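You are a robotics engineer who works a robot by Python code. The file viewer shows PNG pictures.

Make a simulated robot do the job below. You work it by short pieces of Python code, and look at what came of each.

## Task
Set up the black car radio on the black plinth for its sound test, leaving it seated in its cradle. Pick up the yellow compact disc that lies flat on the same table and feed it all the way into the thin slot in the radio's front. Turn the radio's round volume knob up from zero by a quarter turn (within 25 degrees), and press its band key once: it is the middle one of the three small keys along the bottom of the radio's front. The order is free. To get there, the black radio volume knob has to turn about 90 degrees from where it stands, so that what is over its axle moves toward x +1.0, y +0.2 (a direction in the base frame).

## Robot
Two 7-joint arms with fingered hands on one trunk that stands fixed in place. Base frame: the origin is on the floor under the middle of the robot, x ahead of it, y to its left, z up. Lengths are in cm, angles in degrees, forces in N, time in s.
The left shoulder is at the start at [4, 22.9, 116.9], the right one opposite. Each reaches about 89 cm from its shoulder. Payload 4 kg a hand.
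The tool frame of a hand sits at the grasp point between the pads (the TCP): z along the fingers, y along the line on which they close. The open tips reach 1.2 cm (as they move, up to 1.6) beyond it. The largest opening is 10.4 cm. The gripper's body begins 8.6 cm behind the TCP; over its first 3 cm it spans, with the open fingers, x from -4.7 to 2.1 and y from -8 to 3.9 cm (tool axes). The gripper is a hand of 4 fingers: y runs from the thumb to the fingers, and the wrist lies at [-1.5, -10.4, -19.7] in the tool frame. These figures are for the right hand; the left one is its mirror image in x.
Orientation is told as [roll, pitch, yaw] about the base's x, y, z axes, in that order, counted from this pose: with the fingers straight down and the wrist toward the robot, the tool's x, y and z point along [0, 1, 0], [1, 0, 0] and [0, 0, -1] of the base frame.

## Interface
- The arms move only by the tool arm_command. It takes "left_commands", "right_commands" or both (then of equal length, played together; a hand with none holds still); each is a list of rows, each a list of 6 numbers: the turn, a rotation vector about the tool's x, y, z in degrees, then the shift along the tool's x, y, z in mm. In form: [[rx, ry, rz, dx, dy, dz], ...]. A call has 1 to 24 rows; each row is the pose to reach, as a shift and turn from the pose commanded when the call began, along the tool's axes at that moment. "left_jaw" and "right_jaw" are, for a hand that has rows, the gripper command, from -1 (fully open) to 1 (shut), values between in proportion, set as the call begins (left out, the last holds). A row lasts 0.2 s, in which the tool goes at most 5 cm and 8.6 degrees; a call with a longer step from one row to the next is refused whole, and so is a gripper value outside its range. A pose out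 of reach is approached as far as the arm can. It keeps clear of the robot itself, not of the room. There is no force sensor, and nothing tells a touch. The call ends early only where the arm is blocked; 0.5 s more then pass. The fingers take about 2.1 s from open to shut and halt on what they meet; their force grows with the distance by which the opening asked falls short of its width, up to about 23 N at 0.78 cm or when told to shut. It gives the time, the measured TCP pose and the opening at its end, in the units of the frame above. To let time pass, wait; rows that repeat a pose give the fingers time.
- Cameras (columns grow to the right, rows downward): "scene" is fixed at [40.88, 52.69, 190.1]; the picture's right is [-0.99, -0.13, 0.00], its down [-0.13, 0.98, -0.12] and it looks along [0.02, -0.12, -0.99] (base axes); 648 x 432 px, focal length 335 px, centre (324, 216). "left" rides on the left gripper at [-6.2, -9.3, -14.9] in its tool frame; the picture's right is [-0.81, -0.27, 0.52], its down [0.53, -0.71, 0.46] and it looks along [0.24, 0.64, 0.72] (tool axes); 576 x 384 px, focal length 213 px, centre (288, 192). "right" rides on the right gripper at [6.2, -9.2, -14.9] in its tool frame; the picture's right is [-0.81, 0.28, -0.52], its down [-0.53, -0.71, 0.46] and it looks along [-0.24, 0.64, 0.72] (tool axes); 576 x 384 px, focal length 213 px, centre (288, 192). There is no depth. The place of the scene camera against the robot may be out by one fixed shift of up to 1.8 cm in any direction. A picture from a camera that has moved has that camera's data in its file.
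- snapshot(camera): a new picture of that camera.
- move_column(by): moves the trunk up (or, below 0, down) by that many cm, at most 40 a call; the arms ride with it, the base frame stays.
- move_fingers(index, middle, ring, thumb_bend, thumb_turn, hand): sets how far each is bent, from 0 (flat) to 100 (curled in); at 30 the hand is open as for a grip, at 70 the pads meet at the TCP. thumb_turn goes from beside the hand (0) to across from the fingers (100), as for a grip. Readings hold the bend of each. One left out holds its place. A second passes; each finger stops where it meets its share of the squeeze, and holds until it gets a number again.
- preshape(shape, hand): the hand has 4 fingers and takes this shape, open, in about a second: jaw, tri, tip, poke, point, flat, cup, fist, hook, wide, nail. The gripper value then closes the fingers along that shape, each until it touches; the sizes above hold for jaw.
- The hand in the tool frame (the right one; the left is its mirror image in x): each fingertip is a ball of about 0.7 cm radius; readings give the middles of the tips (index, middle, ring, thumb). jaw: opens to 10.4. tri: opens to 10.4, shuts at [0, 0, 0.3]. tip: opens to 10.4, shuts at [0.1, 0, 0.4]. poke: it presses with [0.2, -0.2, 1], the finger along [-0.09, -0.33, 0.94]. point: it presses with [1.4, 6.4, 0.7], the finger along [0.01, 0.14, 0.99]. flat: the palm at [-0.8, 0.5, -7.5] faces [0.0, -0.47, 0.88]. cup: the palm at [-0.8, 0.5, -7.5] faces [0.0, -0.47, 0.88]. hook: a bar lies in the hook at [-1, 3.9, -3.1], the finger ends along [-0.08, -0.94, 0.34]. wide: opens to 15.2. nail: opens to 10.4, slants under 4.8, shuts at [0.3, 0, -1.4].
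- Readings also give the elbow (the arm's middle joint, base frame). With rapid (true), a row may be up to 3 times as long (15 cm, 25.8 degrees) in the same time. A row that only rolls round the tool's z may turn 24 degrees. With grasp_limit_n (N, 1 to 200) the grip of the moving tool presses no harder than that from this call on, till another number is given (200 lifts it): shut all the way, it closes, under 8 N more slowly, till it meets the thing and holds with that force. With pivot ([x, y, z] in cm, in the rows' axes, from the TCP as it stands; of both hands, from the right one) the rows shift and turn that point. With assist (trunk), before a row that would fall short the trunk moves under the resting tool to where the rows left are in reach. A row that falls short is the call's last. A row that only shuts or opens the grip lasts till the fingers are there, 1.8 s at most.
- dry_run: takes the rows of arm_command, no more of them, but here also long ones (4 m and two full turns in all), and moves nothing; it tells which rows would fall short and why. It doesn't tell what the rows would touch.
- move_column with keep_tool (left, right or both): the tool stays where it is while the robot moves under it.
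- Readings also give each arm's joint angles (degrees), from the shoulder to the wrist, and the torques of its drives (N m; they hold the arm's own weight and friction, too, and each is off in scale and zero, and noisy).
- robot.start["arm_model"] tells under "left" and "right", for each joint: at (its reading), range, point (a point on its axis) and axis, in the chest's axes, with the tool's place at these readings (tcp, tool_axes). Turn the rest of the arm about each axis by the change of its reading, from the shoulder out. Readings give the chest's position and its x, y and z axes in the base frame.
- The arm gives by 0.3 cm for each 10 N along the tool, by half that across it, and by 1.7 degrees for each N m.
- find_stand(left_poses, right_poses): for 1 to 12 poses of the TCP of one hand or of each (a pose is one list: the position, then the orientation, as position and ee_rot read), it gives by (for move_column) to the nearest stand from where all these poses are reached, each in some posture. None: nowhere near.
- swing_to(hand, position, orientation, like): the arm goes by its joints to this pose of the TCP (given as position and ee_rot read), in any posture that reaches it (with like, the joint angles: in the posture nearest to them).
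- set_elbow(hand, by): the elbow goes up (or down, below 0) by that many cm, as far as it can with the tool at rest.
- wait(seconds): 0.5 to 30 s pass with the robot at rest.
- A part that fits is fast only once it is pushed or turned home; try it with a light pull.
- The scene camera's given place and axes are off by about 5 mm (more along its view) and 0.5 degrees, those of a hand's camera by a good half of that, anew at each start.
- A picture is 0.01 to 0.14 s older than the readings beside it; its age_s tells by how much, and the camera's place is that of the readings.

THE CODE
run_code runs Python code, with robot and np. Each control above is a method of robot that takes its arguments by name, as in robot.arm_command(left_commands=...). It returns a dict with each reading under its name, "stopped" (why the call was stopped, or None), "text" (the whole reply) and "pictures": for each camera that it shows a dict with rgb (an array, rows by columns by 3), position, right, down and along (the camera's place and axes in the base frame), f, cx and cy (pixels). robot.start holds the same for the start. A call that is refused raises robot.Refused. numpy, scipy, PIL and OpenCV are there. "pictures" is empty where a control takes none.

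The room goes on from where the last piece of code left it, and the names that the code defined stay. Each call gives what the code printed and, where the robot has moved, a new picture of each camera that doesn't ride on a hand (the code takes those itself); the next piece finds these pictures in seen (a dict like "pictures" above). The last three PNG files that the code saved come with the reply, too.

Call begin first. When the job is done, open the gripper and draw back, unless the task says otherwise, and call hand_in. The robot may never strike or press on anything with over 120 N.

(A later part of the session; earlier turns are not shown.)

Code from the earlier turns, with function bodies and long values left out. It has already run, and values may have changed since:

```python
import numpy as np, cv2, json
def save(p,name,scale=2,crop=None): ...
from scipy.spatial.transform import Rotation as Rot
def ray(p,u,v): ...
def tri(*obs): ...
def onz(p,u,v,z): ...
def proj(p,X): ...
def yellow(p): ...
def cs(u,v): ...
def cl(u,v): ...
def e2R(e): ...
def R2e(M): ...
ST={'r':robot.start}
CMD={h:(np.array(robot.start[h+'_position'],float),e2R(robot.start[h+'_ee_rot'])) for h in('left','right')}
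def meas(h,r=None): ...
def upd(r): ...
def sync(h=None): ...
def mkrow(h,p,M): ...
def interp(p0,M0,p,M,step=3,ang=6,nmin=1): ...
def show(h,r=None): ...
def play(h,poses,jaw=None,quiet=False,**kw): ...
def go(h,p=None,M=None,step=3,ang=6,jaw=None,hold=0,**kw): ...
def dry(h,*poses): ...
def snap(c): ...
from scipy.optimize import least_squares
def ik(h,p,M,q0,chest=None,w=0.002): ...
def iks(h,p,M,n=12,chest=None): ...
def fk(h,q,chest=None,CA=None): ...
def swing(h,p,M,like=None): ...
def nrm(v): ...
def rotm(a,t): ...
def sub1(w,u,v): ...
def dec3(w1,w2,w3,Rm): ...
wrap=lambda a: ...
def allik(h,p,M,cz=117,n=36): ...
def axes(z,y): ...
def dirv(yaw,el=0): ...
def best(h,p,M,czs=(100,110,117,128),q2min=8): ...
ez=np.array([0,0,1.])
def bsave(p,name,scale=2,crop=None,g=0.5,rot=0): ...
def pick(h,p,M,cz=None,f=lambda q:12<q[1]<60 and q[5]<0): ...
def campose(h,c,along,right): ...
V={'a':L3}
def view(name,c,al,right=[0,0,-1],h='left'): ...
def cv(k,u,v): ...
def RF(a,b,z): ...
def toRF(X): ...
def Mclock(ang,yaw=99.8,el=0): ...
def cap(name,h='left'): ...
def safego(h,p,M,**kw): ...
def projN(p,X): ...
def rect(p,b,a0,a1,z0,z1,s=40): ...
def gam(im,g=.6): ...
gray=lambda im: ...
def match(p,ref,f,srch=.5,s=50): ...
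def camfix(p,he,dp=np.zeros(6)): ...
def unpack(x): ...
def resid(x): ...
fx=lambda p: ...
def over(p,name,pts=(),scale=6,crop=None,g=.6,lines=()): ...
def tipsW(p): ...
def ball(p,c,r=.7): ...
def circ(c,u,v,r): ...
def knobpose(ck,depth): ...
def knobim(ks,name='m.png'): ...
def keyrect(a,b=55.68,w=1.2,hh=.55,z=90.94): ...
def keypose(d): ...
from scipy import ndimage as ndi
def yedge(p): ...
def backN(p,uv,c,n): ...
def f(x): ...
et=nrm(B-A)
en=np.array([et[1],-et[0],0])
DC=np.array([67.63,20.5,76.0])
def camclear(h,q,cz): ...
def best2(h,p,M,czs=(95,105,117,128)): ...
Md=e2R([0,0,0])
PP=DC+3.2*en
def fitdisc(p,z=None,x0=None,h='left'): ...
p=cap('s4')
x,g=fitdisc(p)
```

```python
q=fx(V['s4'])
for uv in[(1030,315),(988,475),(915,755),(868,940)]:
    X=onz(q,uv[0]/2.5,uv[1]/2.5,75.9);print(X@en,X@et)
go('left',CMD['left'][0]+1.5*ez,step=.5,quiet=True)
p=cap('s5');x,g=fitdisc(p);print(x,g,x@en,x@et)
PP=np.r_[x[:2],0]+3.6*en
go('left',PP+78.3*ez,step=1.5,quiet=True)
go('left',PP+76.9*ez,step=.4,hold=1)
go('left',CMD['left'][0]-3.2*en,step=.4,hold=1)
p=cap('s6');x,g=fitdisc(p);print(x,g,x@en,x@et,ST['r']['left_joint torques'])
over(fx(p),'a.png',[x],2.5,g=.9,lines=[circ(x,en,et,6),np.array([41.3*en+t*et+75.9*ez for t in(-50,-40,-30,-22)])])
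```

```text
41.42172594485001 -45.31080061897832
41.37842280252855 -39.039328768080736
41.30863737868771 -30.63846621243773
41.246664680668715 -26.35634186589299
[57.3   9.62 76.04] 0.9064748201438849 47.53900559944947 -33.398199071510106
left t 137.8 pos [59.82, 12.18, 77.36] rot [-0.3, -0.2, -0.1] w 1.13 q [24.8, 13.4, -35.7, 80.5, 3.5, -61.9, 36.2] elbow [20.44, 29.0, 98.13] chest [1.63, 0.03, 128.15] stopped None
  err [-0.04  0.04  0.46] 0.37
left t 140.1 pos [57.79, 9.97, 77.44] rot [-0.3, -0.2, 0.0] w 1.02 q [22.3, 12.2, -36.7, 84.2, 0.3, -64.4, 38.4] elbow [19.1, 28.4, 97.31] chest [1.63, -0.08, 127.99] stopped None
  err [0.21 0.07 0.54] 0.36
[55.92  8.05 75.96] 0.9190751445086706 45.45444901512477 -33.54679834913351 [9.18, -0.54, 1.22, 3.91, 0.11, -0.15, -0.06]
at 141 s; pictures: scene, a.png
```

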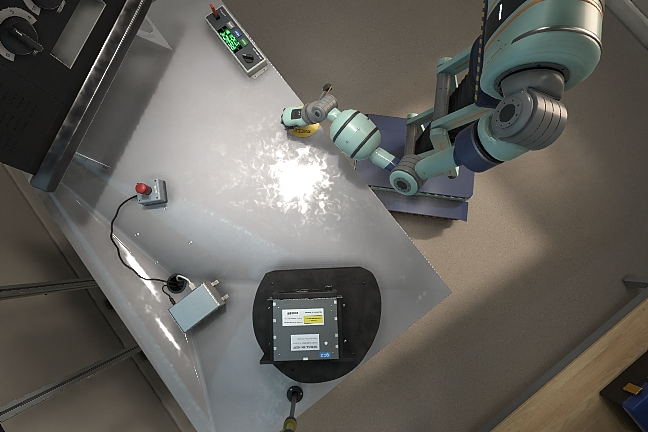

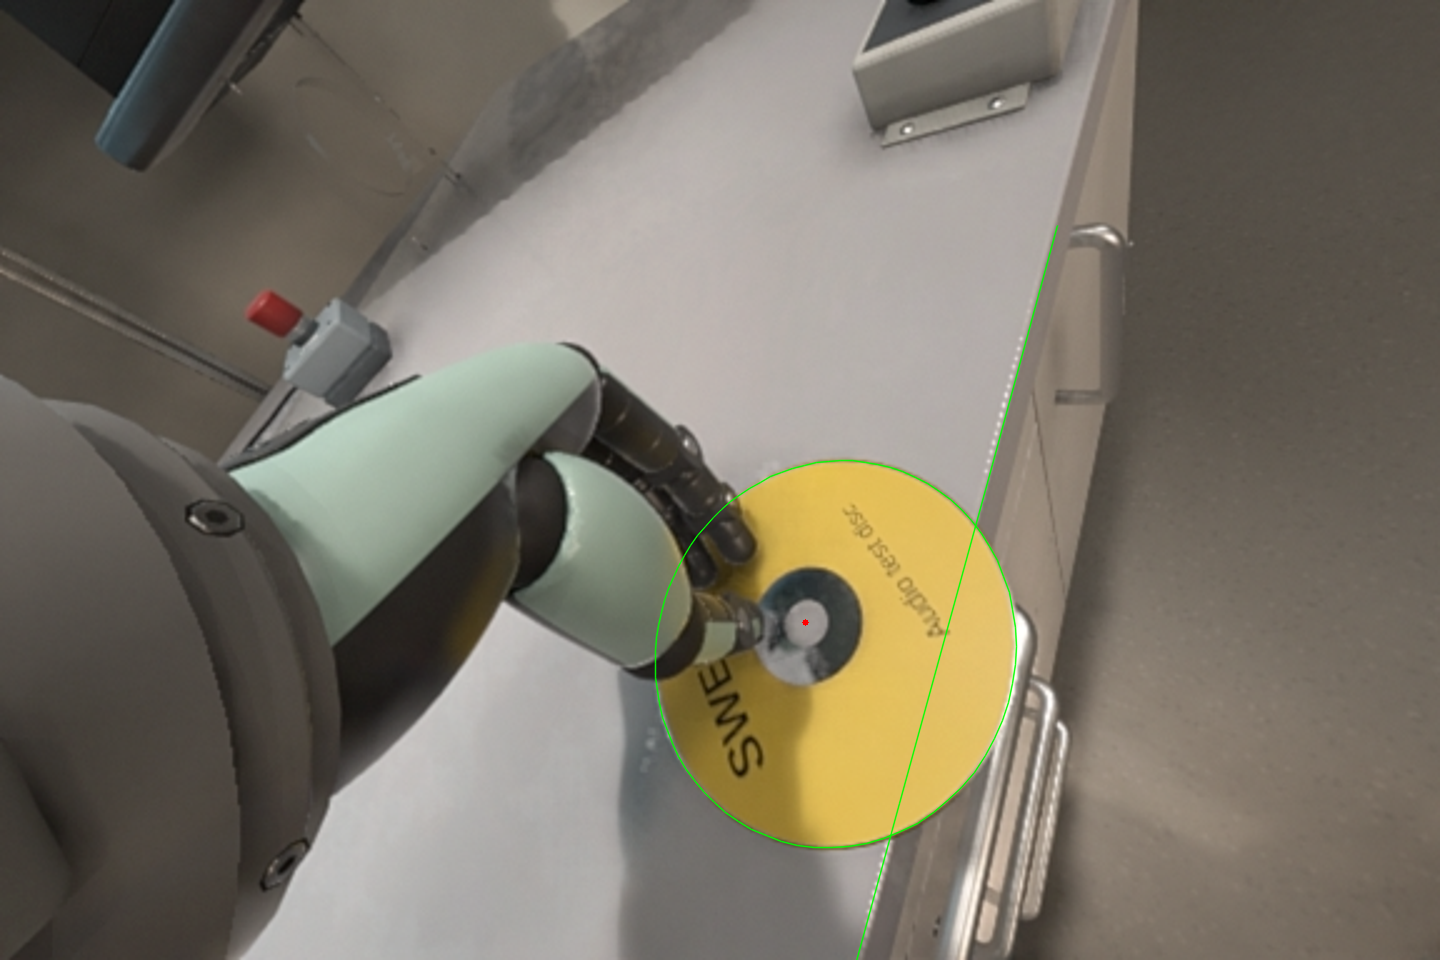

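```python
for it in range(4):
    rem=x@en-42.65
    if rem<0.15:break
    go('left',CMD['left'][0]-min(rem,2.0)*en,step=.5,hold=1,quiet=True)
    p=cap('s7');x,g=fitdisc(p);print(x,g,x@en,x@et,'tcp n',p['tcp'][0]@en)
go('left',CMD['left'][0]+1.0*ez,step=.25,quiet=True)
go('left',CMD['left'][0]+4*ez,step=1,hold=1)
p=cap('s8');x,g=fitdisc(p);print(x,g,x@en,x@et);DC2=x.copy()
over(fx(p),'a.png',[x],2.5,g=.9,lines=[circ(x,en,et,6),np.array([41.3*en+t*et+75.9*ez for t in(-50,-40,-30,-22)])])
```

```text
[54.68  7.04 76.01] 0.926829268292683 43.86887851260885 -33.39361332260004 tcp n 46.02428584954737
[53.87  6.1  76.14] 0.9221556886227545 42.629238595536926 -33.493002358674296 tcp n 44.78692399177306
left t 146.6 pos [55.32, 7.87, 81.81] rot [-0.1, 0.0, 0.0] w 1.14 q [23.4, 14.5, -41.6, 95.2, 1.0, -74.8, 43.4] elbow [19.44, 29.82, 98.06] chest [1.7, 0.07, 127.97] stopped None
  err [ 0.03  0.23 -0.09] 0.1
[53.22  5.84 76.03] 0.8532608695652174 41.985903689965085 -33.21791501874706
at 147 s; pictures: scene, a.png
```

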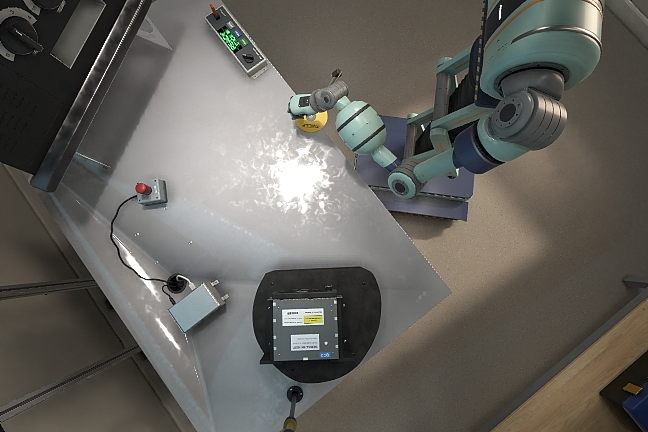

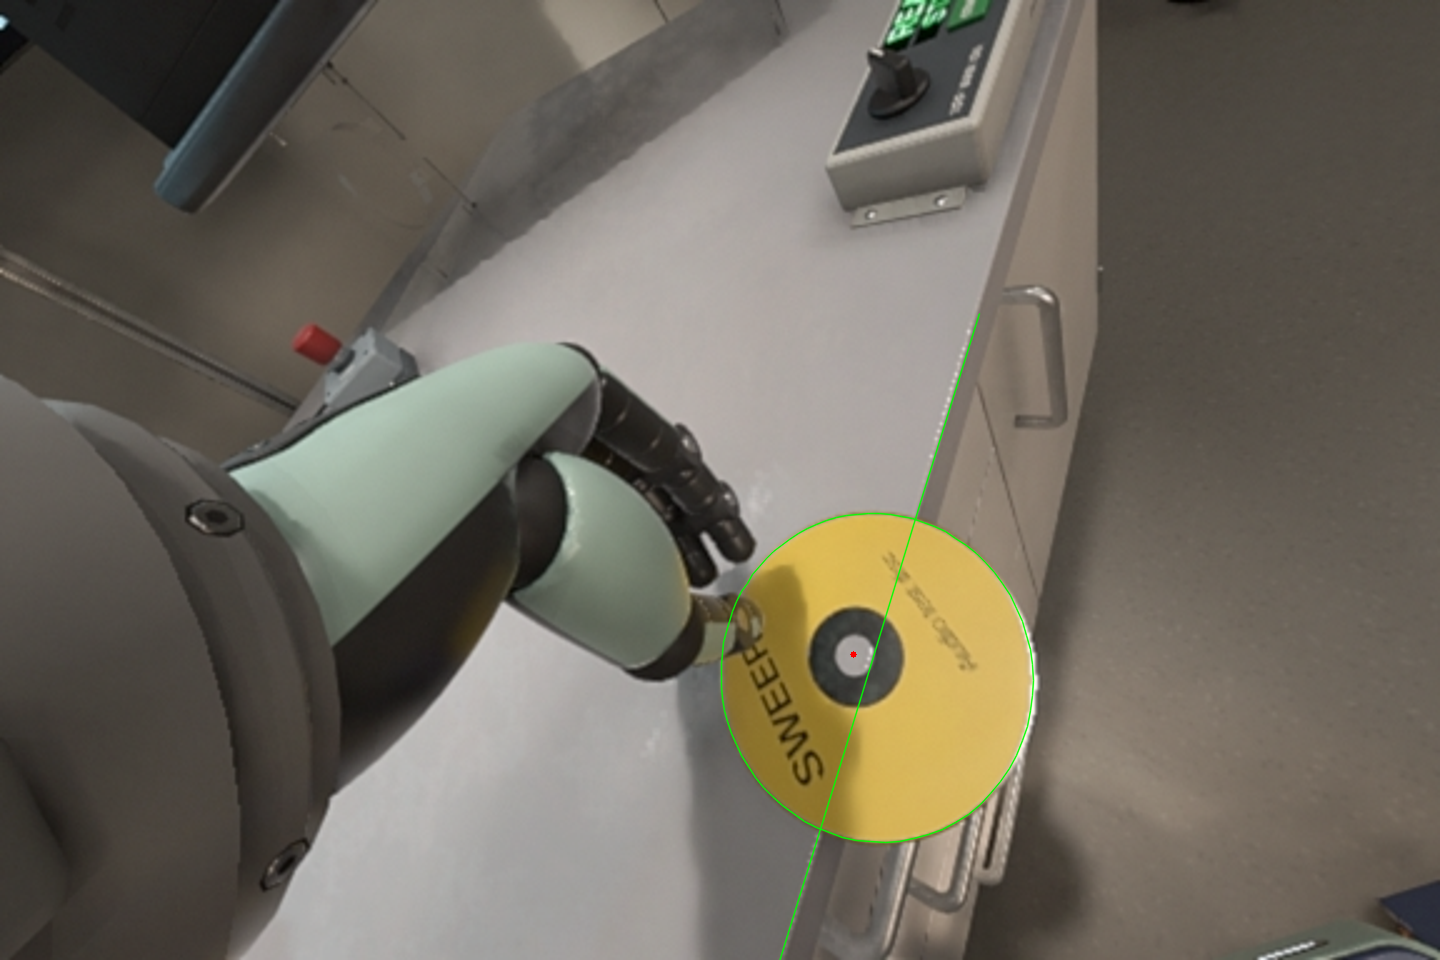

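```python
go('left',CMD['left'][0]+12*ez,step=2,jaw=0.3)
p=cap('s9');print(fitdisc(p))
Mg=axes(dirv(10),[0,0,-1]);gd=dirv(10)
pt=np.r_[DC2[:2],94]-3*gd
q0=np.array(ST['r']['left_joint angles']);q1=pick('left',pt,Mg,f=lambda q:13<q[1]<60 and q[5]<0)
pa,Ma=CMD['left']
path=[]
for s in np.linspace(0,1,31)[1:]:
    q=q0+(q1-q0)*s;P_,M_,_=fk('left',q);path.append((pa+(pt-pa)*s,M_))
    if round(s*30)%5==0:print(np.round(q),P_,camclear('left',q,128))
path[-1]=(pt,Mg)
print(max(np.degrees(Rot.from_matrix(a[1].T@b[1]).magnitude()) for a,b in zip([CMD['left']]+path[:-1],path)))
dry('left',*path[2::3])
```

```text
left t 148.7 pos [55.07, 7.61, 93.99] rot [-0.1, 0.0, 0.0] w 3.55 q [30.2, 13.7, -37.7, 108.3, 6.1, -93.7, 39.8] elbow [23.4, 29.42, 99.77] chest [1.7, 0.06, 127.97] stopped None
  err [-0.22 -0.03  0.09] 0.1
(array([53.39,  5.87, 75.85]), 0.8846153846153846)
pick 22 [  22.   14.  -62.  113.  -25.  -93. -111.] [19. 29. 97.]
[ 29.  14. -42. 109.   1. -94.  15.] [53.65  8.88 92.41] [0.3 9.2]
[ 27.  14. -46. 110.  -4. -94. -11.] [52.77  9.83 91.8 ] [3.7 8.5]
[ 26.  14. -50. 111. -10. -94. -36.] [52.3  10.14 91.96] [6.5 6.6]
[ 25.  14. -54. 112. -15. -94. -61.] [51.95  9.51 92.62] [8.1 4.5]
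[ 23.  14. -58. 113. -20. -94. -86.] [51.42  7.86 93.41] [8.2 4.2]
[  22.   14.  -62.  113.  -25.  -93. -111.] [50.41  5.35 93.99] [6.8 6.2]
5.82428767019574
every row is in reach
left fingertips at the last pose, as now bent (base frame): [[50.5, 6.3, 91.5], [50.8, 4.6, 91.5], [45.3, 1.9, 94.7], [50.6, 5.4, 96.6]]
at 149 s; pictures: scene
```

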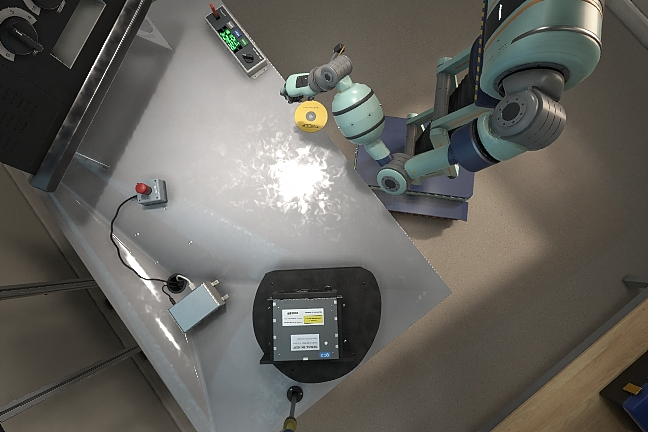

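```python
def jpath(h,qs,ang=6.5):
    pa,Ma=CMD[h];P0,M0,_=fk(h,qs[0]);dp=pa-P0;out=[];info=[]
    for a,b in zip(qs[:-1],qs[1:]):
        a=np.array(a,float);b=np.array(b,float);Pa,Ma_,_=fk(h,a);Pb,Mb_,_=fk(h,b)
        n=int(np.ceil(max(np.degrees(Rot.from_matrix(Ma_.T@Mb_).magnitude())/ang,np.abs(b-a).max()/ang,np.linalg.norm(Pb-Pa)/2.5)))
        for s in np.linspace(0,1,n+1)[1:]:
            q=a+(b-a)*s;P_,M_,_=fk(h,q);out.append((P_+dp,M_));info.append(q)
    return out,info
pre=np.r_[DC2[:2],76.3]-8.6*gd
for z in(88,82,76.3):
    q=pick('left',np.r_[pre[:2],z],Mg,f=lambda q:13<q[1]<60 and q[5]<0);print(camclear('left',q,128))
path,info=jpath('left',[q0,[20,16,-42,98,-2,-58,25],[12,20,-58,102,-32,-52,-100]])
for (P_,M_),q in list(zip(path,info))[1::3]+[(path[-1],info[-1])]:print(np.round(q),P_,M_[:,2],M_[:,1],camclear('left',q,128))
dry('left',*path[2::3],path[-1],(np.r_[pre[:2],83],Mg),(pre,Mg))
```

```text
pick 27 [  11.   13.  -65.  110.  -36.  -88. -107.] [13. 28. 95.]
[6.7 6.3]
pick 34 [ 12.  14. -68. 100. -37. -81. -98.] [13. 29. 95.]
[6.7 6.3]
pick 36 [ 15.  13. -74.  89. -37. -77. -88.] [15. 28. 95.]
[6.7 6.4]
[ 27.  14. -39. 105.   3. -82.  35.] [56.44  6.9  90.38] [ 0.08  0.02 -1.  ] [ 0.99 -0.12  0.08] [-3.4  8.6]
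[ 22.  16. -41. 100.  -1. -64.  27.] [56.99  5.78 85.17] [ 0.21  0.04 -0.98] [ 0.93 -0.3   0.19] [-3.6  8.5]
[ 19.  16. -43.  98.  -4. -58.  15.] [56.41  6.01 82.92] [ 0.32  0.17 -0.93] [ 0.83 -0.52  0.19] [-2.4  8.9]
[ 18.  17. -45.  99.  -8. -57.  -1.] [55.94  6.85 82.46] [ 0.44  0.33 -0.83] [ 0.7  -0.71  0.09] [-0.6  9.2]
[ 17.  17. -47.  99. -12. -56. -17.] [55.59  7.44 82.39] [ 0.58  0.43 -0.69] [ 0.55 -0.83 -0.06] [1.  9.2]
[ 16.  18. -49. 100. -16. -55. -32.] [55.29  7.65 82.67] [ 0.71  0.47 -0.52] [ 0.4  -0.88 -0.26] [2.3 8.9]
[ 15.  18. -51. 100. -19. -54. -48.] [54.93  7.43 83.2 ] [ 0.83  0.44 -0.34] [ 0.26 -0.85 -0.46] [3.2 8.6]
[ 14.  19. -53. 101. -23. -54. -64.] [54.43  6.73 83.88] [ 0.92  0.34 -0.16] [ 0.16 -0.74 -0.66] [3.7 8.4]
[ 13.  19. -55. 101. -27. -53. -79.] [53.7   5.57 84.59] [ 0.98  0.19 -0.01] [ 0.1  -0.56 -0.82] [3.8 8.4]
[ 12.  20. -57. 102. -31. -52. -95.] [52.67  4.03 85.21] [0.99 0.01 0.1 ] [ 0.1  -0.34 -0.94] [3.3 8.6]
[  12.   20.  -58.  102.  -32.  -52. -100.] [52.25  3.44 85.38] [ 0.99 -0.06  0.13] [ 0.11 -0.26 -0.96] [3.  8.7]
every row is in reach
left fingertips at the last pose, as now bent (base frame): [[45.0, 5.3, 73.8], [45.3, 3.6, 73.8], [39.8, 0.9, 77.0], [45.0, 4.4, 78.9]]
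at 149 s; pictures: scene
```

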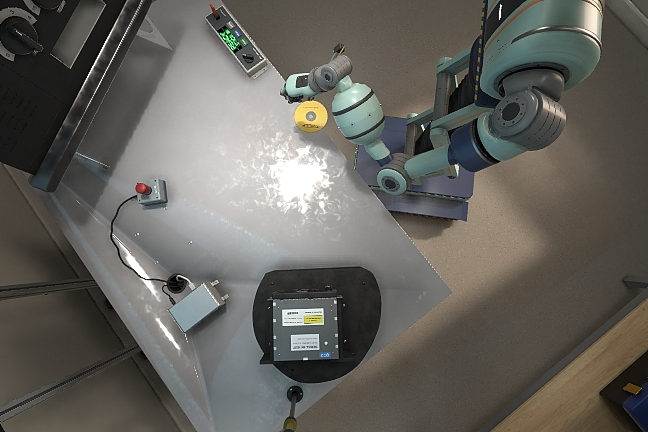

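```python
path2=[(P_+ez*4*min(1,(i+1)/6),M_) for i,(P_,M_) in enumerate(path)]
play('left',path2)
safego('left',np.r_[pre[:2],85],Mg,step=1.5,ang=5)
safego('left',pre,Mg,step=1.2,hold=1)
p=cap('g0');x,g=fitdisc(p);print(x,g,x@en,x@et,camclear('left',ST['r']['left_joint angles'],128))
tw=tipsW(p);print(tw)
over(fx(p),'a.png',[x],2.5,g=.9,lines=[circ(x,en,et,6),np.array([41.3*en+t*et+75.9*ez for t in(-50,-40,-30,-22)])])
```

```text
left t 156.0 pos [52.35, 3.43, 89.41] rot [118.2, 74.0, -66.1] w 3.6 q [53.9, 26.5, -105.5, 108.5, -17.8, -73.9, -64.1] elbow [29.29, 35.65, 108.25] chest [1.77, -0.09, 127.88] stopped None
  err [ 0.1  -0.01  0.03] 0.33
left t 158.0 pos [45.05, 4.34, 85.07] rot [148.1, 89.9, -22.0] w 3.6 q [46.7, 16.7, -106.0, 105.8, -9.0, -99.1, -68.5] elbow [28.16, 30.01, 104.15] chest [1.77, -0.09, 127.93] stopped None
  err [ 0.3  -0.01  0.07] 0.14
left t 160.0 pos [44.98, 4.42, 76.29] rot [167.3, 89.7, -2.9] w 3.6 q [40.5, 13.0, -108.6, 88.8, -13.8, -88.3, -62.7] elbow [25.51, 27.74, 101.48] chest [1.76, -0.09, 127.93] stopped None
  err [ 0.23  0.07 -0.01] 0.36
[53.51  5.89 75.78] 0.86 42.227178647628556 -33.39117299505166 [7.7 5. ]
[array([45.27,  5.33, 73.78]), array([45.54,  3.67, 73.76]), array([40.03,  0.98, 77.  ]), array([45.26,  4.46, 78.95])]
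at 161 s; pictures: scene, a.png
```

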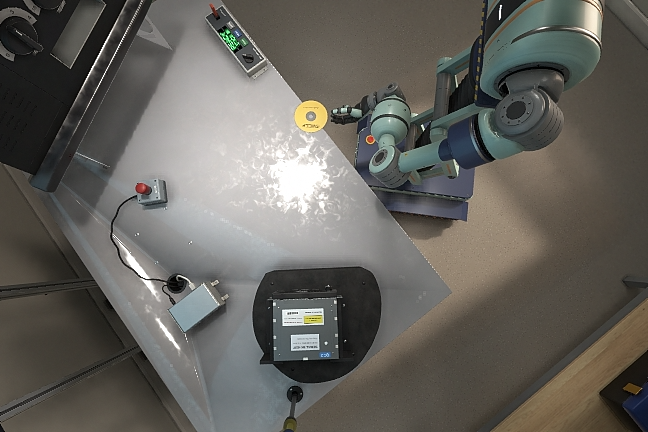

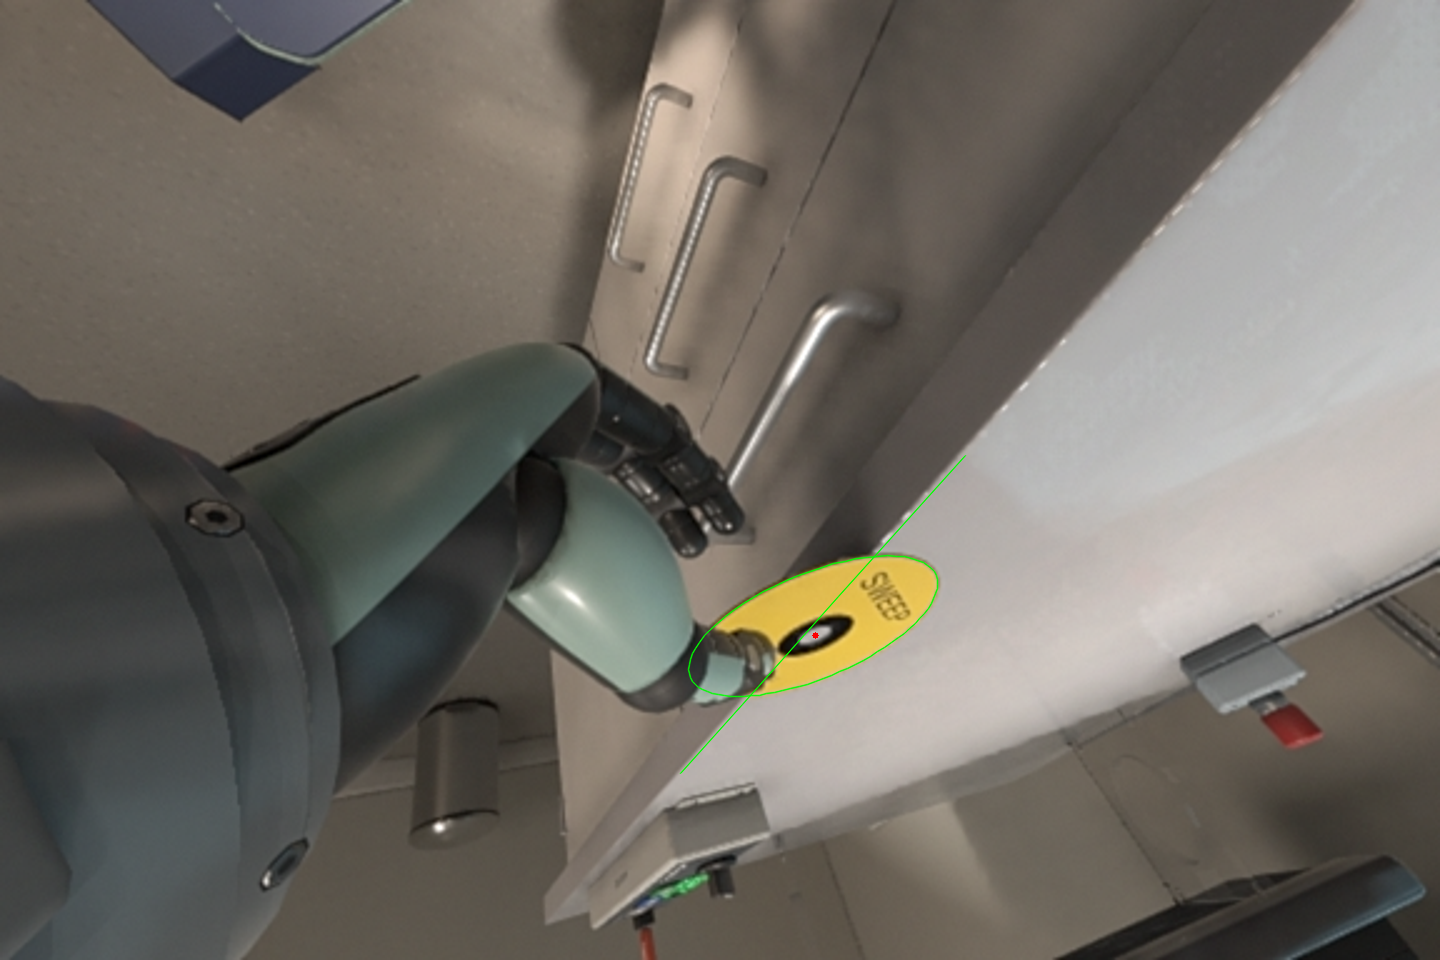

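```python
DC3=np.array([53.37,5.87,76.0])
G=np.r_[DC3[:2],76.25]-4.45*gd
go('left',G,step=.7,hold=1)
play('left',[CMD['left']]*4,jaw=0.7,quiet=True)
p=cap('g1');x,g=fitdisc(p,x0=DC3);print(x,g,x@en,x@et,camclear('left',ST['r']['left_joint angles'],128));show('left')
tw=tipsW(p);print(tw,[t@en for t in tw])
over(fx(p),'a.png',[x],5,(200,140,420,310),g=.8,lines=[circ(x,en,et,6)]+[ball(p,t) for t in tw])
R2=cap('r2','right');bsave(R2,'r.png',6,(40,150,240,300),g=.8)
```

```text
left t 162.4 pos [48.94, 5.16, 76.25] rot [143.4, 89.8, -26.5] w 3.6 q [42.8, 13.4, -106.7, 85.1, -11.8, -83.1, -64.1] elbow [26.75, 27.94, 102.17] chest [1.77, -0.08, 127.93] stopped None
  err [-0.05  0.06  0.  ] 0.22
[53.42  5.8  76.03] 0.8181818181818182 42.10006914270792 -33.39250820468769 [7.3 5.6]
left t 164.5 pos [48.96, 5.15, 76.26] rot [145.4, 89.9, -24.8] w 1.46 q [42.8, 13.4, -106.7, 85.1, -11.8, -83.1, -64.2] elbow [26.66, 28.01, 102.47] chest [1.76, -0.08, 127.93] stopped None
[array([49.18,  6.03, 74.87]), array([49.5 ,  4.25, 74.81]), array([43.89,  1.7 , 76.98]), array([49.26,  5.17, 77.74])] [np.float64(39.23825836018484), np.float64(38.22129104076578), np.float64(32.43620927267588), np.float64(38.69621929703851)]
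at 165 s; pictures: scene, a.png, r.png
```

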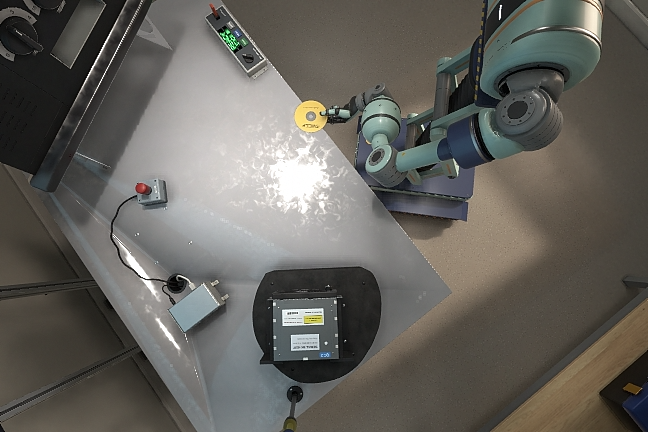

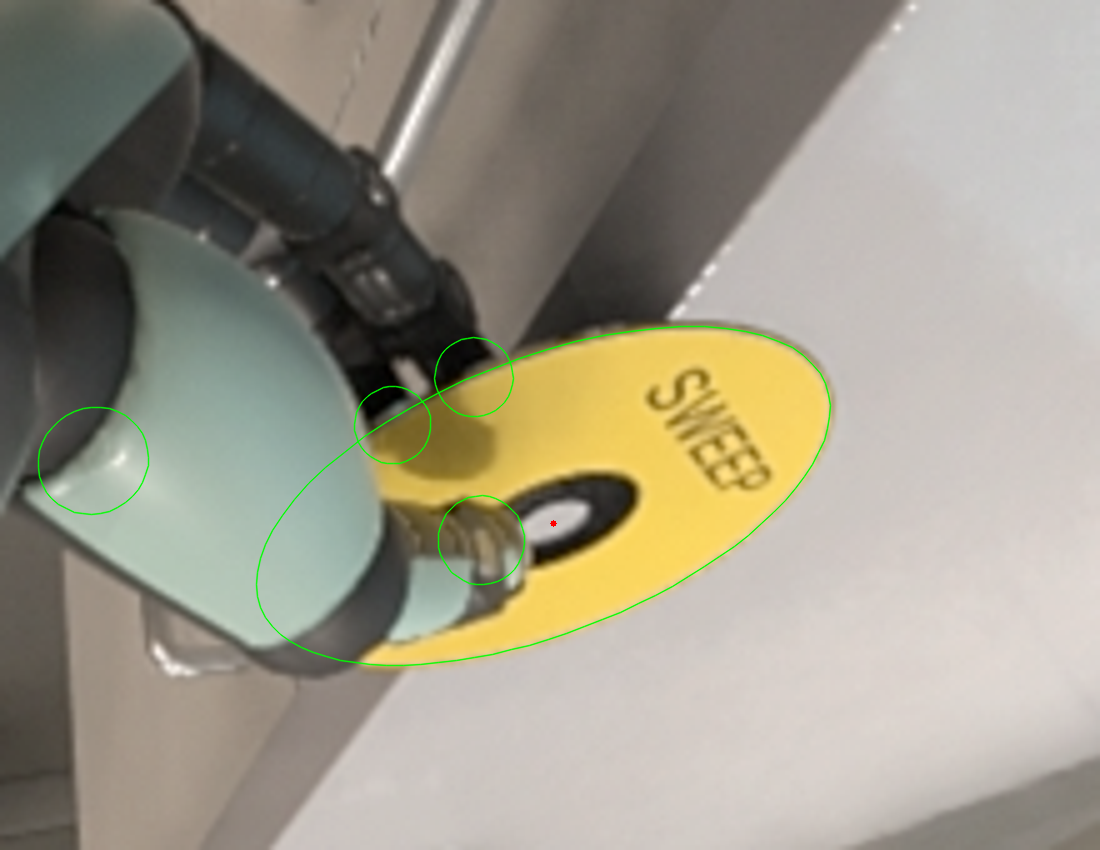

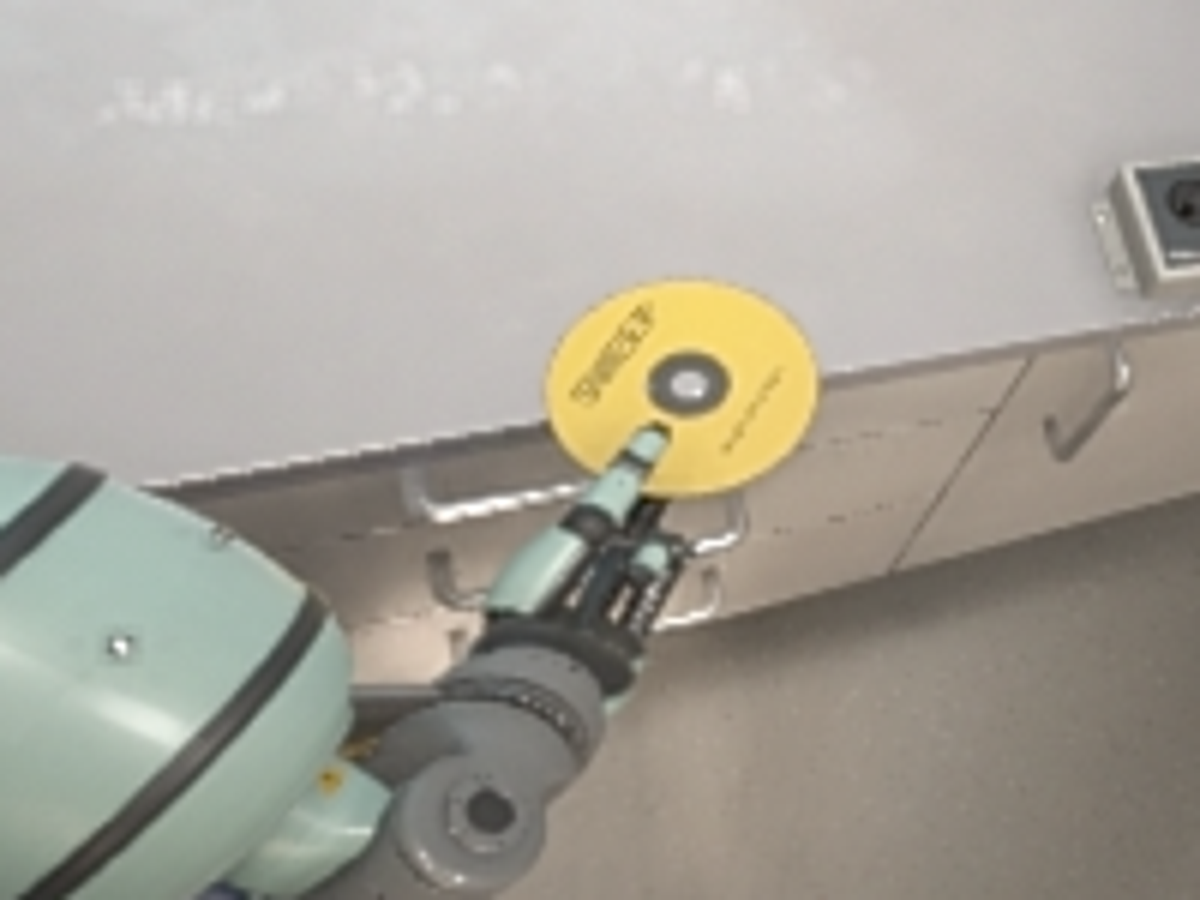

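```python
def ymap(p):
    im=p['rgb'].astype(np.float32);return (im[...,0]+im[...,1])/2-im[...,2]
def basis(n):
    u=nrm(np.cross(n,[0.3,0.9,0.1]));return u,np.cross(n,u)
def edges(q,c,n,r,sign,srch=3.0,minc=45,N=180):
    y=ymap(q);u,v=basis(n);t=np.linspace(0,2*np.pi,N,endpoint=False)[:,None]
    d=u*np.cos(t)+v*np.sin(t);uv=projN(q,c+r*d);tg=np.roll(uv,-1,0)-np.roll(uv,1,0);nm=np.c_[tg[:,1],-tg[:,0]];nm/=np.linalg.norm(nm,axis=1)[:,None]
    o=projN(q,c+(r+sign*.05)*d)-uv;nm*=np.sign((nm*o).sum(1))[:,None]
    s=np.arange(-srch,srch+.01,.25);out=[]
    for a,b in zip(uv,nm):
        pts=a+s[:,None]*b
        if pts.min()<1 or pts[:,0].max()>y.shape[1]-2 or pts[:,1].max()>y.shape[0]-2:continue
        w=ndi.map_coordinates(y,[pts[:,1],pts[:,0]],order=1);hi,lo=w[:3].mean(),w[-3:].mean()
        if hi-lo<minc:continue
        m=(hi+lo)/2;i=np.where(w>m)[0][-1]
        if i>=len(s)-1:continue
        out.append(pts[i]+(w[i]-m)/(w[i]-w[i+1])*(pts[i+1]-pts[i]))
    return np.array(out).reshape(-1,2)
def pixres(q,e,c,n,r):
    if len(e)==0:return np.zeros(0)
    X=backN(q,e,c,n);d=X-c;d/=np.linalg.norm(d,axis=1)[:,None];Y=c+r*d;uv=projN(q,Y)
    tg=projN(q,Y+.01*np.cross(n,d))-uv;nm=np.c_[tg[:,1],-tg[:,0]];nm/=np.linalg.norm(nm,axis=1)[:,None]
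    return ((e-uv)*nm).sum(1)
RO,RI=5.95,1.9
def fit5(qs,c,n,srchs=(6,3,2.5),free=False):
    c=np.array(c,float);n=nrm(n);rr=[RO,RI]
    for sr in srchs:
        Es=[(q,edges(q,c,n,RO,1,sr),edges(q,c,n,RI,-1,min(sr,2.5))) for q in qs];u,v=basis(n)
        def f(x):
            nn=nrm(n+x[3]*u+x[4]*v);ri=x[5] if free else RI
            return np.concatenate([np.r_[pixres(q,eo,x[:3],nn,RO),pixres(q,ei,x[:3],nn,ri)] for q,eo,ei in Es])
        x=np.r_[c,0,0,RI]
        for sc in(1.,.25): s=least_squares(f,x,loss='cauchy',f_scale=sc);x=s.x
        c=x[:3];n=nrm(n+x[3]*u+x[4]*v)
    return c,n,(len(s.fun),round(float(np.median(abs(s.fun))),2),round(x[5],3))
tilt=lambda n:np.degrees(np.arcsin(n[:2]))
for k,c in(('d1',DC),('d0',DC),('s8',DC3),('g0',DC3),('g1',DC3)):
    c,n,i=fit5([fx(V[k])],c,ez,free=True);print(k,c,tilt(n),i)
play('left',[CMD['left']]*6,jaw=1,grasp_limit_n=14)
p=cap('g2');print(ST['r']['left_width'],p['tips'])
c,n,i=fit5([fx(p)],DC3,ez);print(c,tilt(n),i)
over(fx(p),'a.png',[c],5,(200,140,420,310),g=.8,lines=[circ(c,*basis(n),RO),circ(c,*basis(n),RI)])
```

```text
d1 [67.55 20.52 76.12] [-0.24  0.27] (350, 0.08, np.float64(1.884))
d0 [67.58 20.51 76.13] [-0.3   0.21] (360, 0.03, np.float64(1.858))
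s8 [53.18  5.83 76.12] [-0.03  0.73] (345, 0.06, np.float64(1.879))
g0 [53.3   5.89 75.88] [ 0.2 -0.1] (293, 0.09, np.float64(1.798))
g1 [53.29  5.82 76.11] [0.21 0.02] (254, 0.06, np.float64(1.828))
left t 167.0 pos [48.96, 5.15, 76.25] rot [143.5, 89.9, -26.7] w 0.0 q [42.8, 13.4, -106.7, 85.1, -11.8, -83.1, -64.2] elbow [26.66, 28.01, 102.47] chest [1.77, -0.08, 127.93] stopped None
  err [-0.03  0.05  0.  ] 0.22
0.0 [[-0.81, 0.34, 0.4], [0.88, 0.48, 0.32], [2.46, -0.38, -6.54], [0.07, -0.72, 0.26]]
[53.12  5.62 76.71] [-1.59 -4.44] (290, 0.16, np.float64(1.9))
at 168 s; pictures: scene, a.png
```

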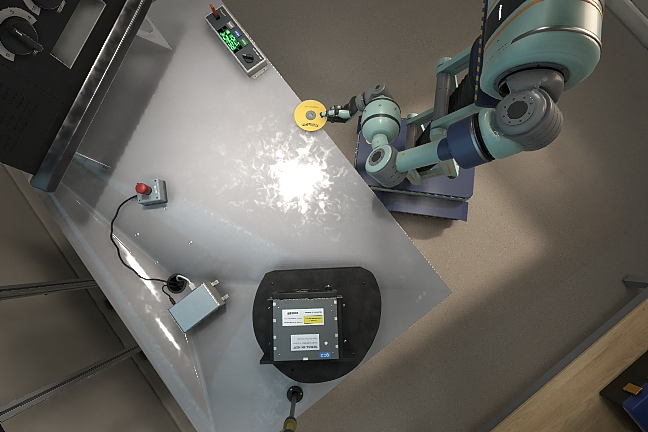

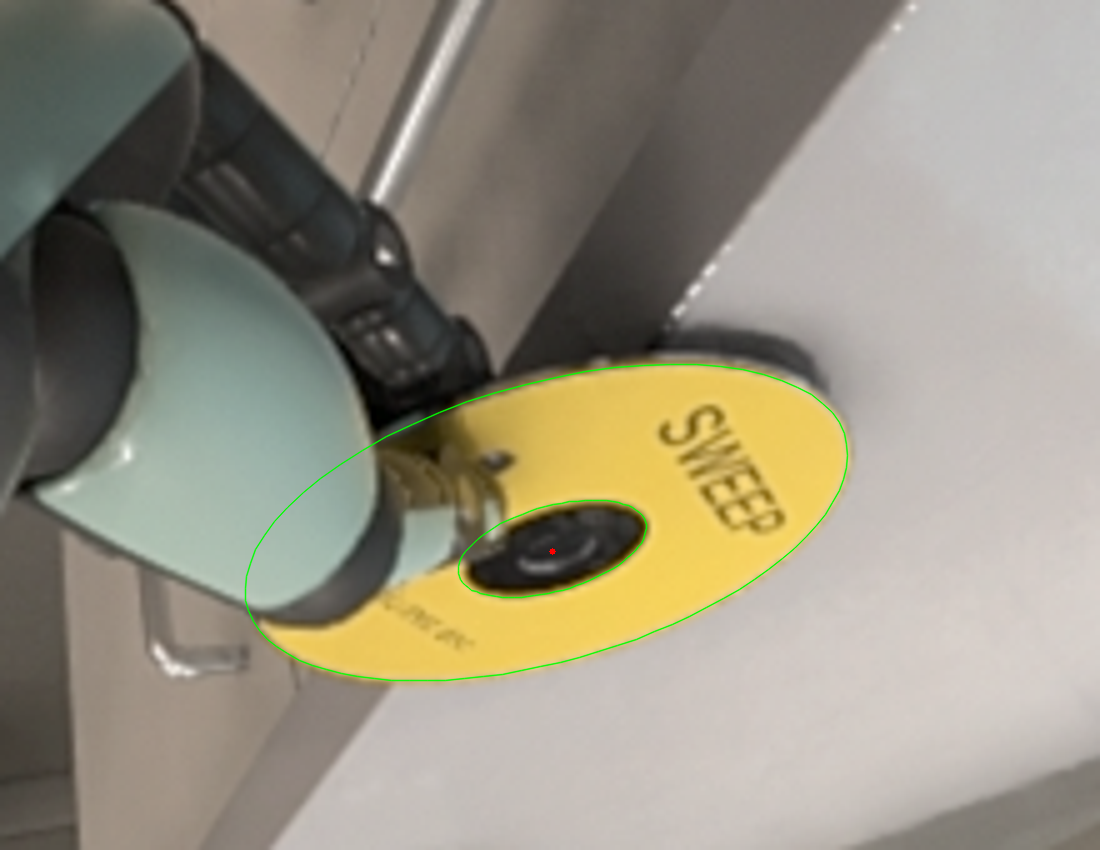

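```python
RI=1.85
DH={}
def inhand(name,show_=True):
    p=cap(name);P_,M_=p['tcp']
    c0,n0=(P_+M_@DH['c'],M_@DH['n']) if DH else (c,n)
    c1,n1,i=fit5([fx(p)],c0,n0)
    DH['c']=M_.T@(c1-P_);DH['n']=M_.T@n1;p['disc']=(c1,n1)
    print(name,'in hand',DH['c'],np.degrees(DH['n'][[0,2]]),'world',c1,'tilt',tilt(n1),i,'tips',p['tips'][0],p['tips'][1],p['tips'][3])
    return p
inhand('g3')
go('left',CMD['left'][0]+2*ez,step=.5,quiet=True);inhand('g4')
safego('left',CMD['left'][0]+6*ez+5*en,Mg,step=1,quiet=True);p=inhand('g5')
robot.wait(seconds=3);p=inhand('g6');show('left')
c,n=p['disc'];over(fx(p),'a.png',[c],5,(200,140,420,310),g=.8,lines=[circ(c,*basis(n),RO),circ(c,*basis(n),RI)])
```

```text
g3 in hand [ 0.24 -0.41  4.31] [ 3.87 -2.27] world [53.25  5.65 76.67] tilt [-1.66 -4.16] (294, 0.11, np.float64(1.85)) tips [-0.81, 0.34, 0.4] [0.88, 0.48, 0.32] [0.07, -0.72, 0.26]
g4 in hand [ 0.27 -0.33  4.39] [ 3.92 -2.41] world [53.28  5.62 78.5 ] tilt [-1.79 -4.24] (295, 0.09, np.float64(1.85)) tips [-0.81, 0.34, 0.4] [0.88, 0.48, 0.32] [0.07, -0.72, 0.26]
g5 in hand [ 0.2  -0.19  4.37] [ 3.89 -2.3 ] world [57.    9.1  84.44] tilt [-1.69 -4.19] (297, 0.1, np.float64(1.85)) tips [-0.81, 0.34, 0.4] [0.88, 0.48, 0.32] [0.07, -0.72, 0.26]
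g6 in hand [ 0.18 -0.17  4.4 ] [ 3.4  -2.25] world [57.01  9.11 84.41] tilt [-1.73 -3.69] (300, 0.09, np.float64(1.85)) tips [-0.82, 0.39, 0.44] [0.88, 0.48, 0.41] [0.01, -0.64, 0.34]
left t 175.7 pos [52.65, 8.54, 84.24] rot [142.0, 89.9, -28.3] w 0.0 q [51.4, 21.9, -103.6, 99.4, -5.3, -86.2, -70.1] elbow [29.27, 32.99, 107.27] chest [1.77, -0.08, 127.93] stopped None
at 176 s; pictures: scene, a.png
```

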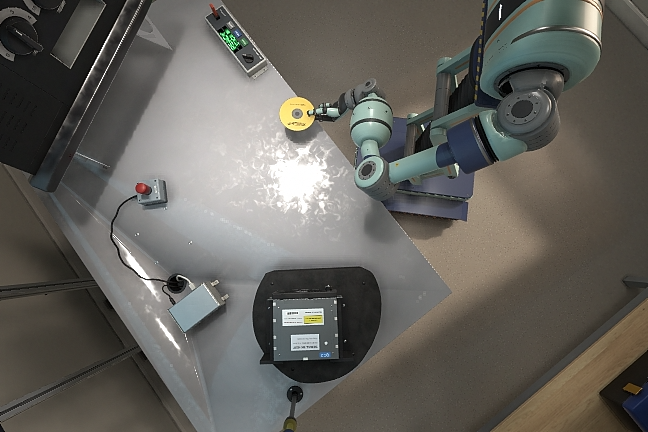

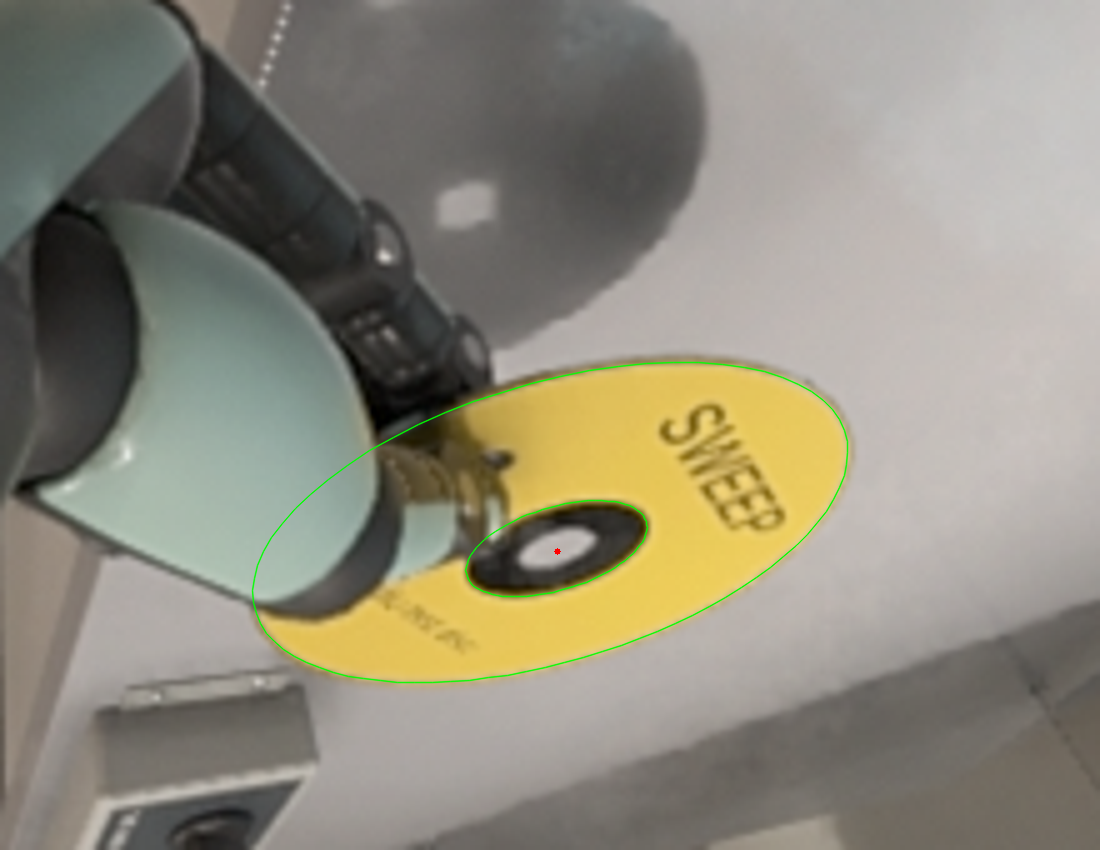

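```python
def discpose(cw,yaw,nw=ez):
    nt=nrm(DH['n']);zt=nrm(np.array([0,0,1.])-nt*nt[2]);Bt=np.c_[zt,np.cross(nt,zt),nt]
    nw=nrm(nw);zw=dirv(yaw);zw=nrm(zw-nw*(nw@zw));Bw=np.c_[zw,np.cross(nw,zw),nw]
    M=Bw@Bt.T;return np.array(cw,float)-M@DH['c'],M
for yaw in(55,65,75):
    for b in(44,50,58):
        print(yaw,b,end='');best2('left',*discpose(RF(56.45,b,94.3),yaw),(128,))
W=[discpose([60,20,90],10),discpose([58,36,94.5],30),discpose(RF(56.45,44,94.3),62),discpose(RF(56.45,57,94.3),62)]
dry('left',*W)
```

```text
55 44   128 24 [ 14.  65. -43. 120.   5. -90. -74.] el [ 12.  53. 112.] wr [ 35.  33. 106.] cam [8.1 4.5]
55 50   128 27 [ -5.  64. -19. 117.   4. -81. -82.] el [  7.  54. 112.] wr [ 34.  39. 106.] cam [7.2 5.8]
55 58   128 33 [-21.  60.   4. 111.   6. -69. -94.] el [  2.  53. 111.] wr [ 33.  47. 106.] cam [5.5 7.4]
65 44   128 25 [   1.   18.    1.  114.  -27.  -90. -117.] el [ 9. 34. 95.] wr [ 39.  31. 106.] cam [6.1 6.9]
65 50   128 31 [  -0.   17.   12.  113.  -22.  -83. -124.] el [ 8. 34. 95.] wr [ 38.  37. 106.] cam [4.8 7.9]
65 58   128 37 [ -2.  70. -21. 107.  11. -78. -76.] el [  8.  55. 115.] wr [ 36.  45. 106.] cam [7. 6.]
75 44   128 20 [  82.   57. -119.  108.   35.  -95.  -36.] el [ 26.  50. 123.] wr [ 43.  30. 106.] cam [6.6 6.5]
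75 50   128 25 [  77.   66. -112.  106.   30.  -90.  -44.] el [ 22.  53. 123.] wr [ 42.  36. 106.] cam [6.8 6.2]
75 58   128 34 [ 61.  75. -94. 102.  25. -81. -54.] el [ 16.  55. 122.] wr [ 40.  44. 106.] cam [6.8 6.3]
every row is in reach
left fingertips at the last pose, as now bent (base frame): [[43.2, 62.7, 93.8], [44.7, 61.9, 93.8], [42.9, 55.1, 95.1], [43.8, 62.3, 95.0]]
at 176 s; pictures: scene
```

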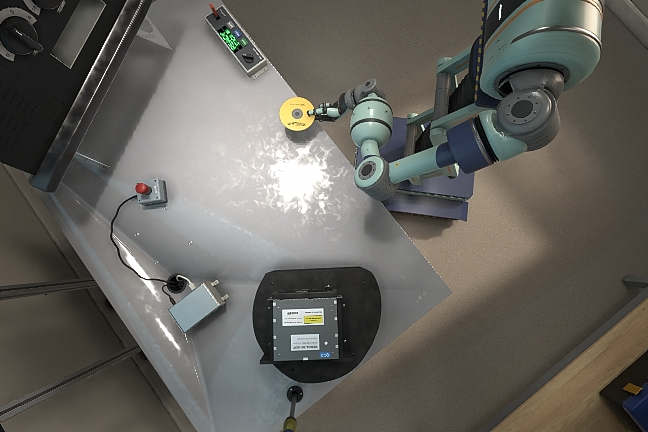

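```python
go('left',*discpose([62,22,89],10),step=1.5,ang=4)
go('left',*discpose([60,38,92],20),step=1.5,ang=4)
print(camclear('left',ST['r']['left_joint angles'],128))
el=ST['r']['left_elbow'][2]
if el>100:
    r=upd(robot.set_elbow(hand='left',by=float(98-el)));show('left');print(camclear('left',ST['r']['left_joint angles'],128))
p=inhand('h0')
safego('left',*discpose(RF(57,46,94.3),58),step=1.2,ang=4,hold=1);print(camclear('left',ST['r']['left_joint angles'],128))
p=inhand('h1');c,n=p['disc']
over(fx(p),'a.png',[c],4,(200,100,500,384),g=.7,lines=[circ(c,*basis(n),RO),np.array([RF(50.2,56.42,94.3),RF(62.7,56.42,94.3)])])
```

```text
left t 178.1 pos [57.97, 21.3, 89.01] rot [58.7, 86.1, -111.4] w 0.0 q [59.7, 42.8, -101.0, 108.2, 1.4, -70.4, -73.6] elbow [27.35, 44.26, 113.73] chest [1.76, 0.03, 128.09] stopped None
  err [ 0.33 -0.1   0.01] 0.29
left t 180.7 pos [55.84, 36.72, 92.11] rot [53.7, 86.0, -106.3] w 0.0 q [60.4, 62.3, -98.3, 113.9, 4.0, -64.5, -73.3] elbow [19.9, 51.95, 118.32] chest [1.74, 0.02, 128.09] stopped None
  err [0.03 0.07 0.11] 0.23
[5.4 7.5]
left t 183.5 pos [55.9, 36.65, 91.96] rot [56.2, 86.0, -104.0] w 0.0 q [1.0, 31.4, -13.0, 113.7, -2.2, -65.1, -131.7] elbow [7.57, 40.24, 98.55] chest [1.75, 0.02, 128.1] stopped None
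[2.2 9. ]
h0 in hand [ 0.11 -0.29  4.54] [ 6.   -3.63] world [60.22 38.12 92.11] tilt [-0.49 -3.09] (299, 0.09, np.float64(1.85)) tips [-0.94, 0.33, 0.44] [0.81, 0.47, 0.45] [0.01, -0.64, 0.34]
left t 187.4 pos [45.96, 51.21, 94.39] rot [56.4, 82.9, -65.5] w 0.0 q [-4.3, 27.2, 3.7, 118.0, -13.2, -85.3, -115.7] elbow [4.4, 38.83, 97.44] chest [1.73, 0.02, 128.04] stopped None
  err [ 0.1 -0.   0.1] 0.32
[5.8 7.2]
h1 in hand [ 0.03 -0.31  4.44] [10.1  -3.06] world [48.34 54.97 94.39] tilt [ 4.04 -1.53] (290, 0.12, np.float64(1.85)) tips [-1.04, 0.17, 0.4] [0.86, 0.64, 0.39] [-0.21, -0.71, 0.24]
at 188 s; pictures: scene, a.png
```

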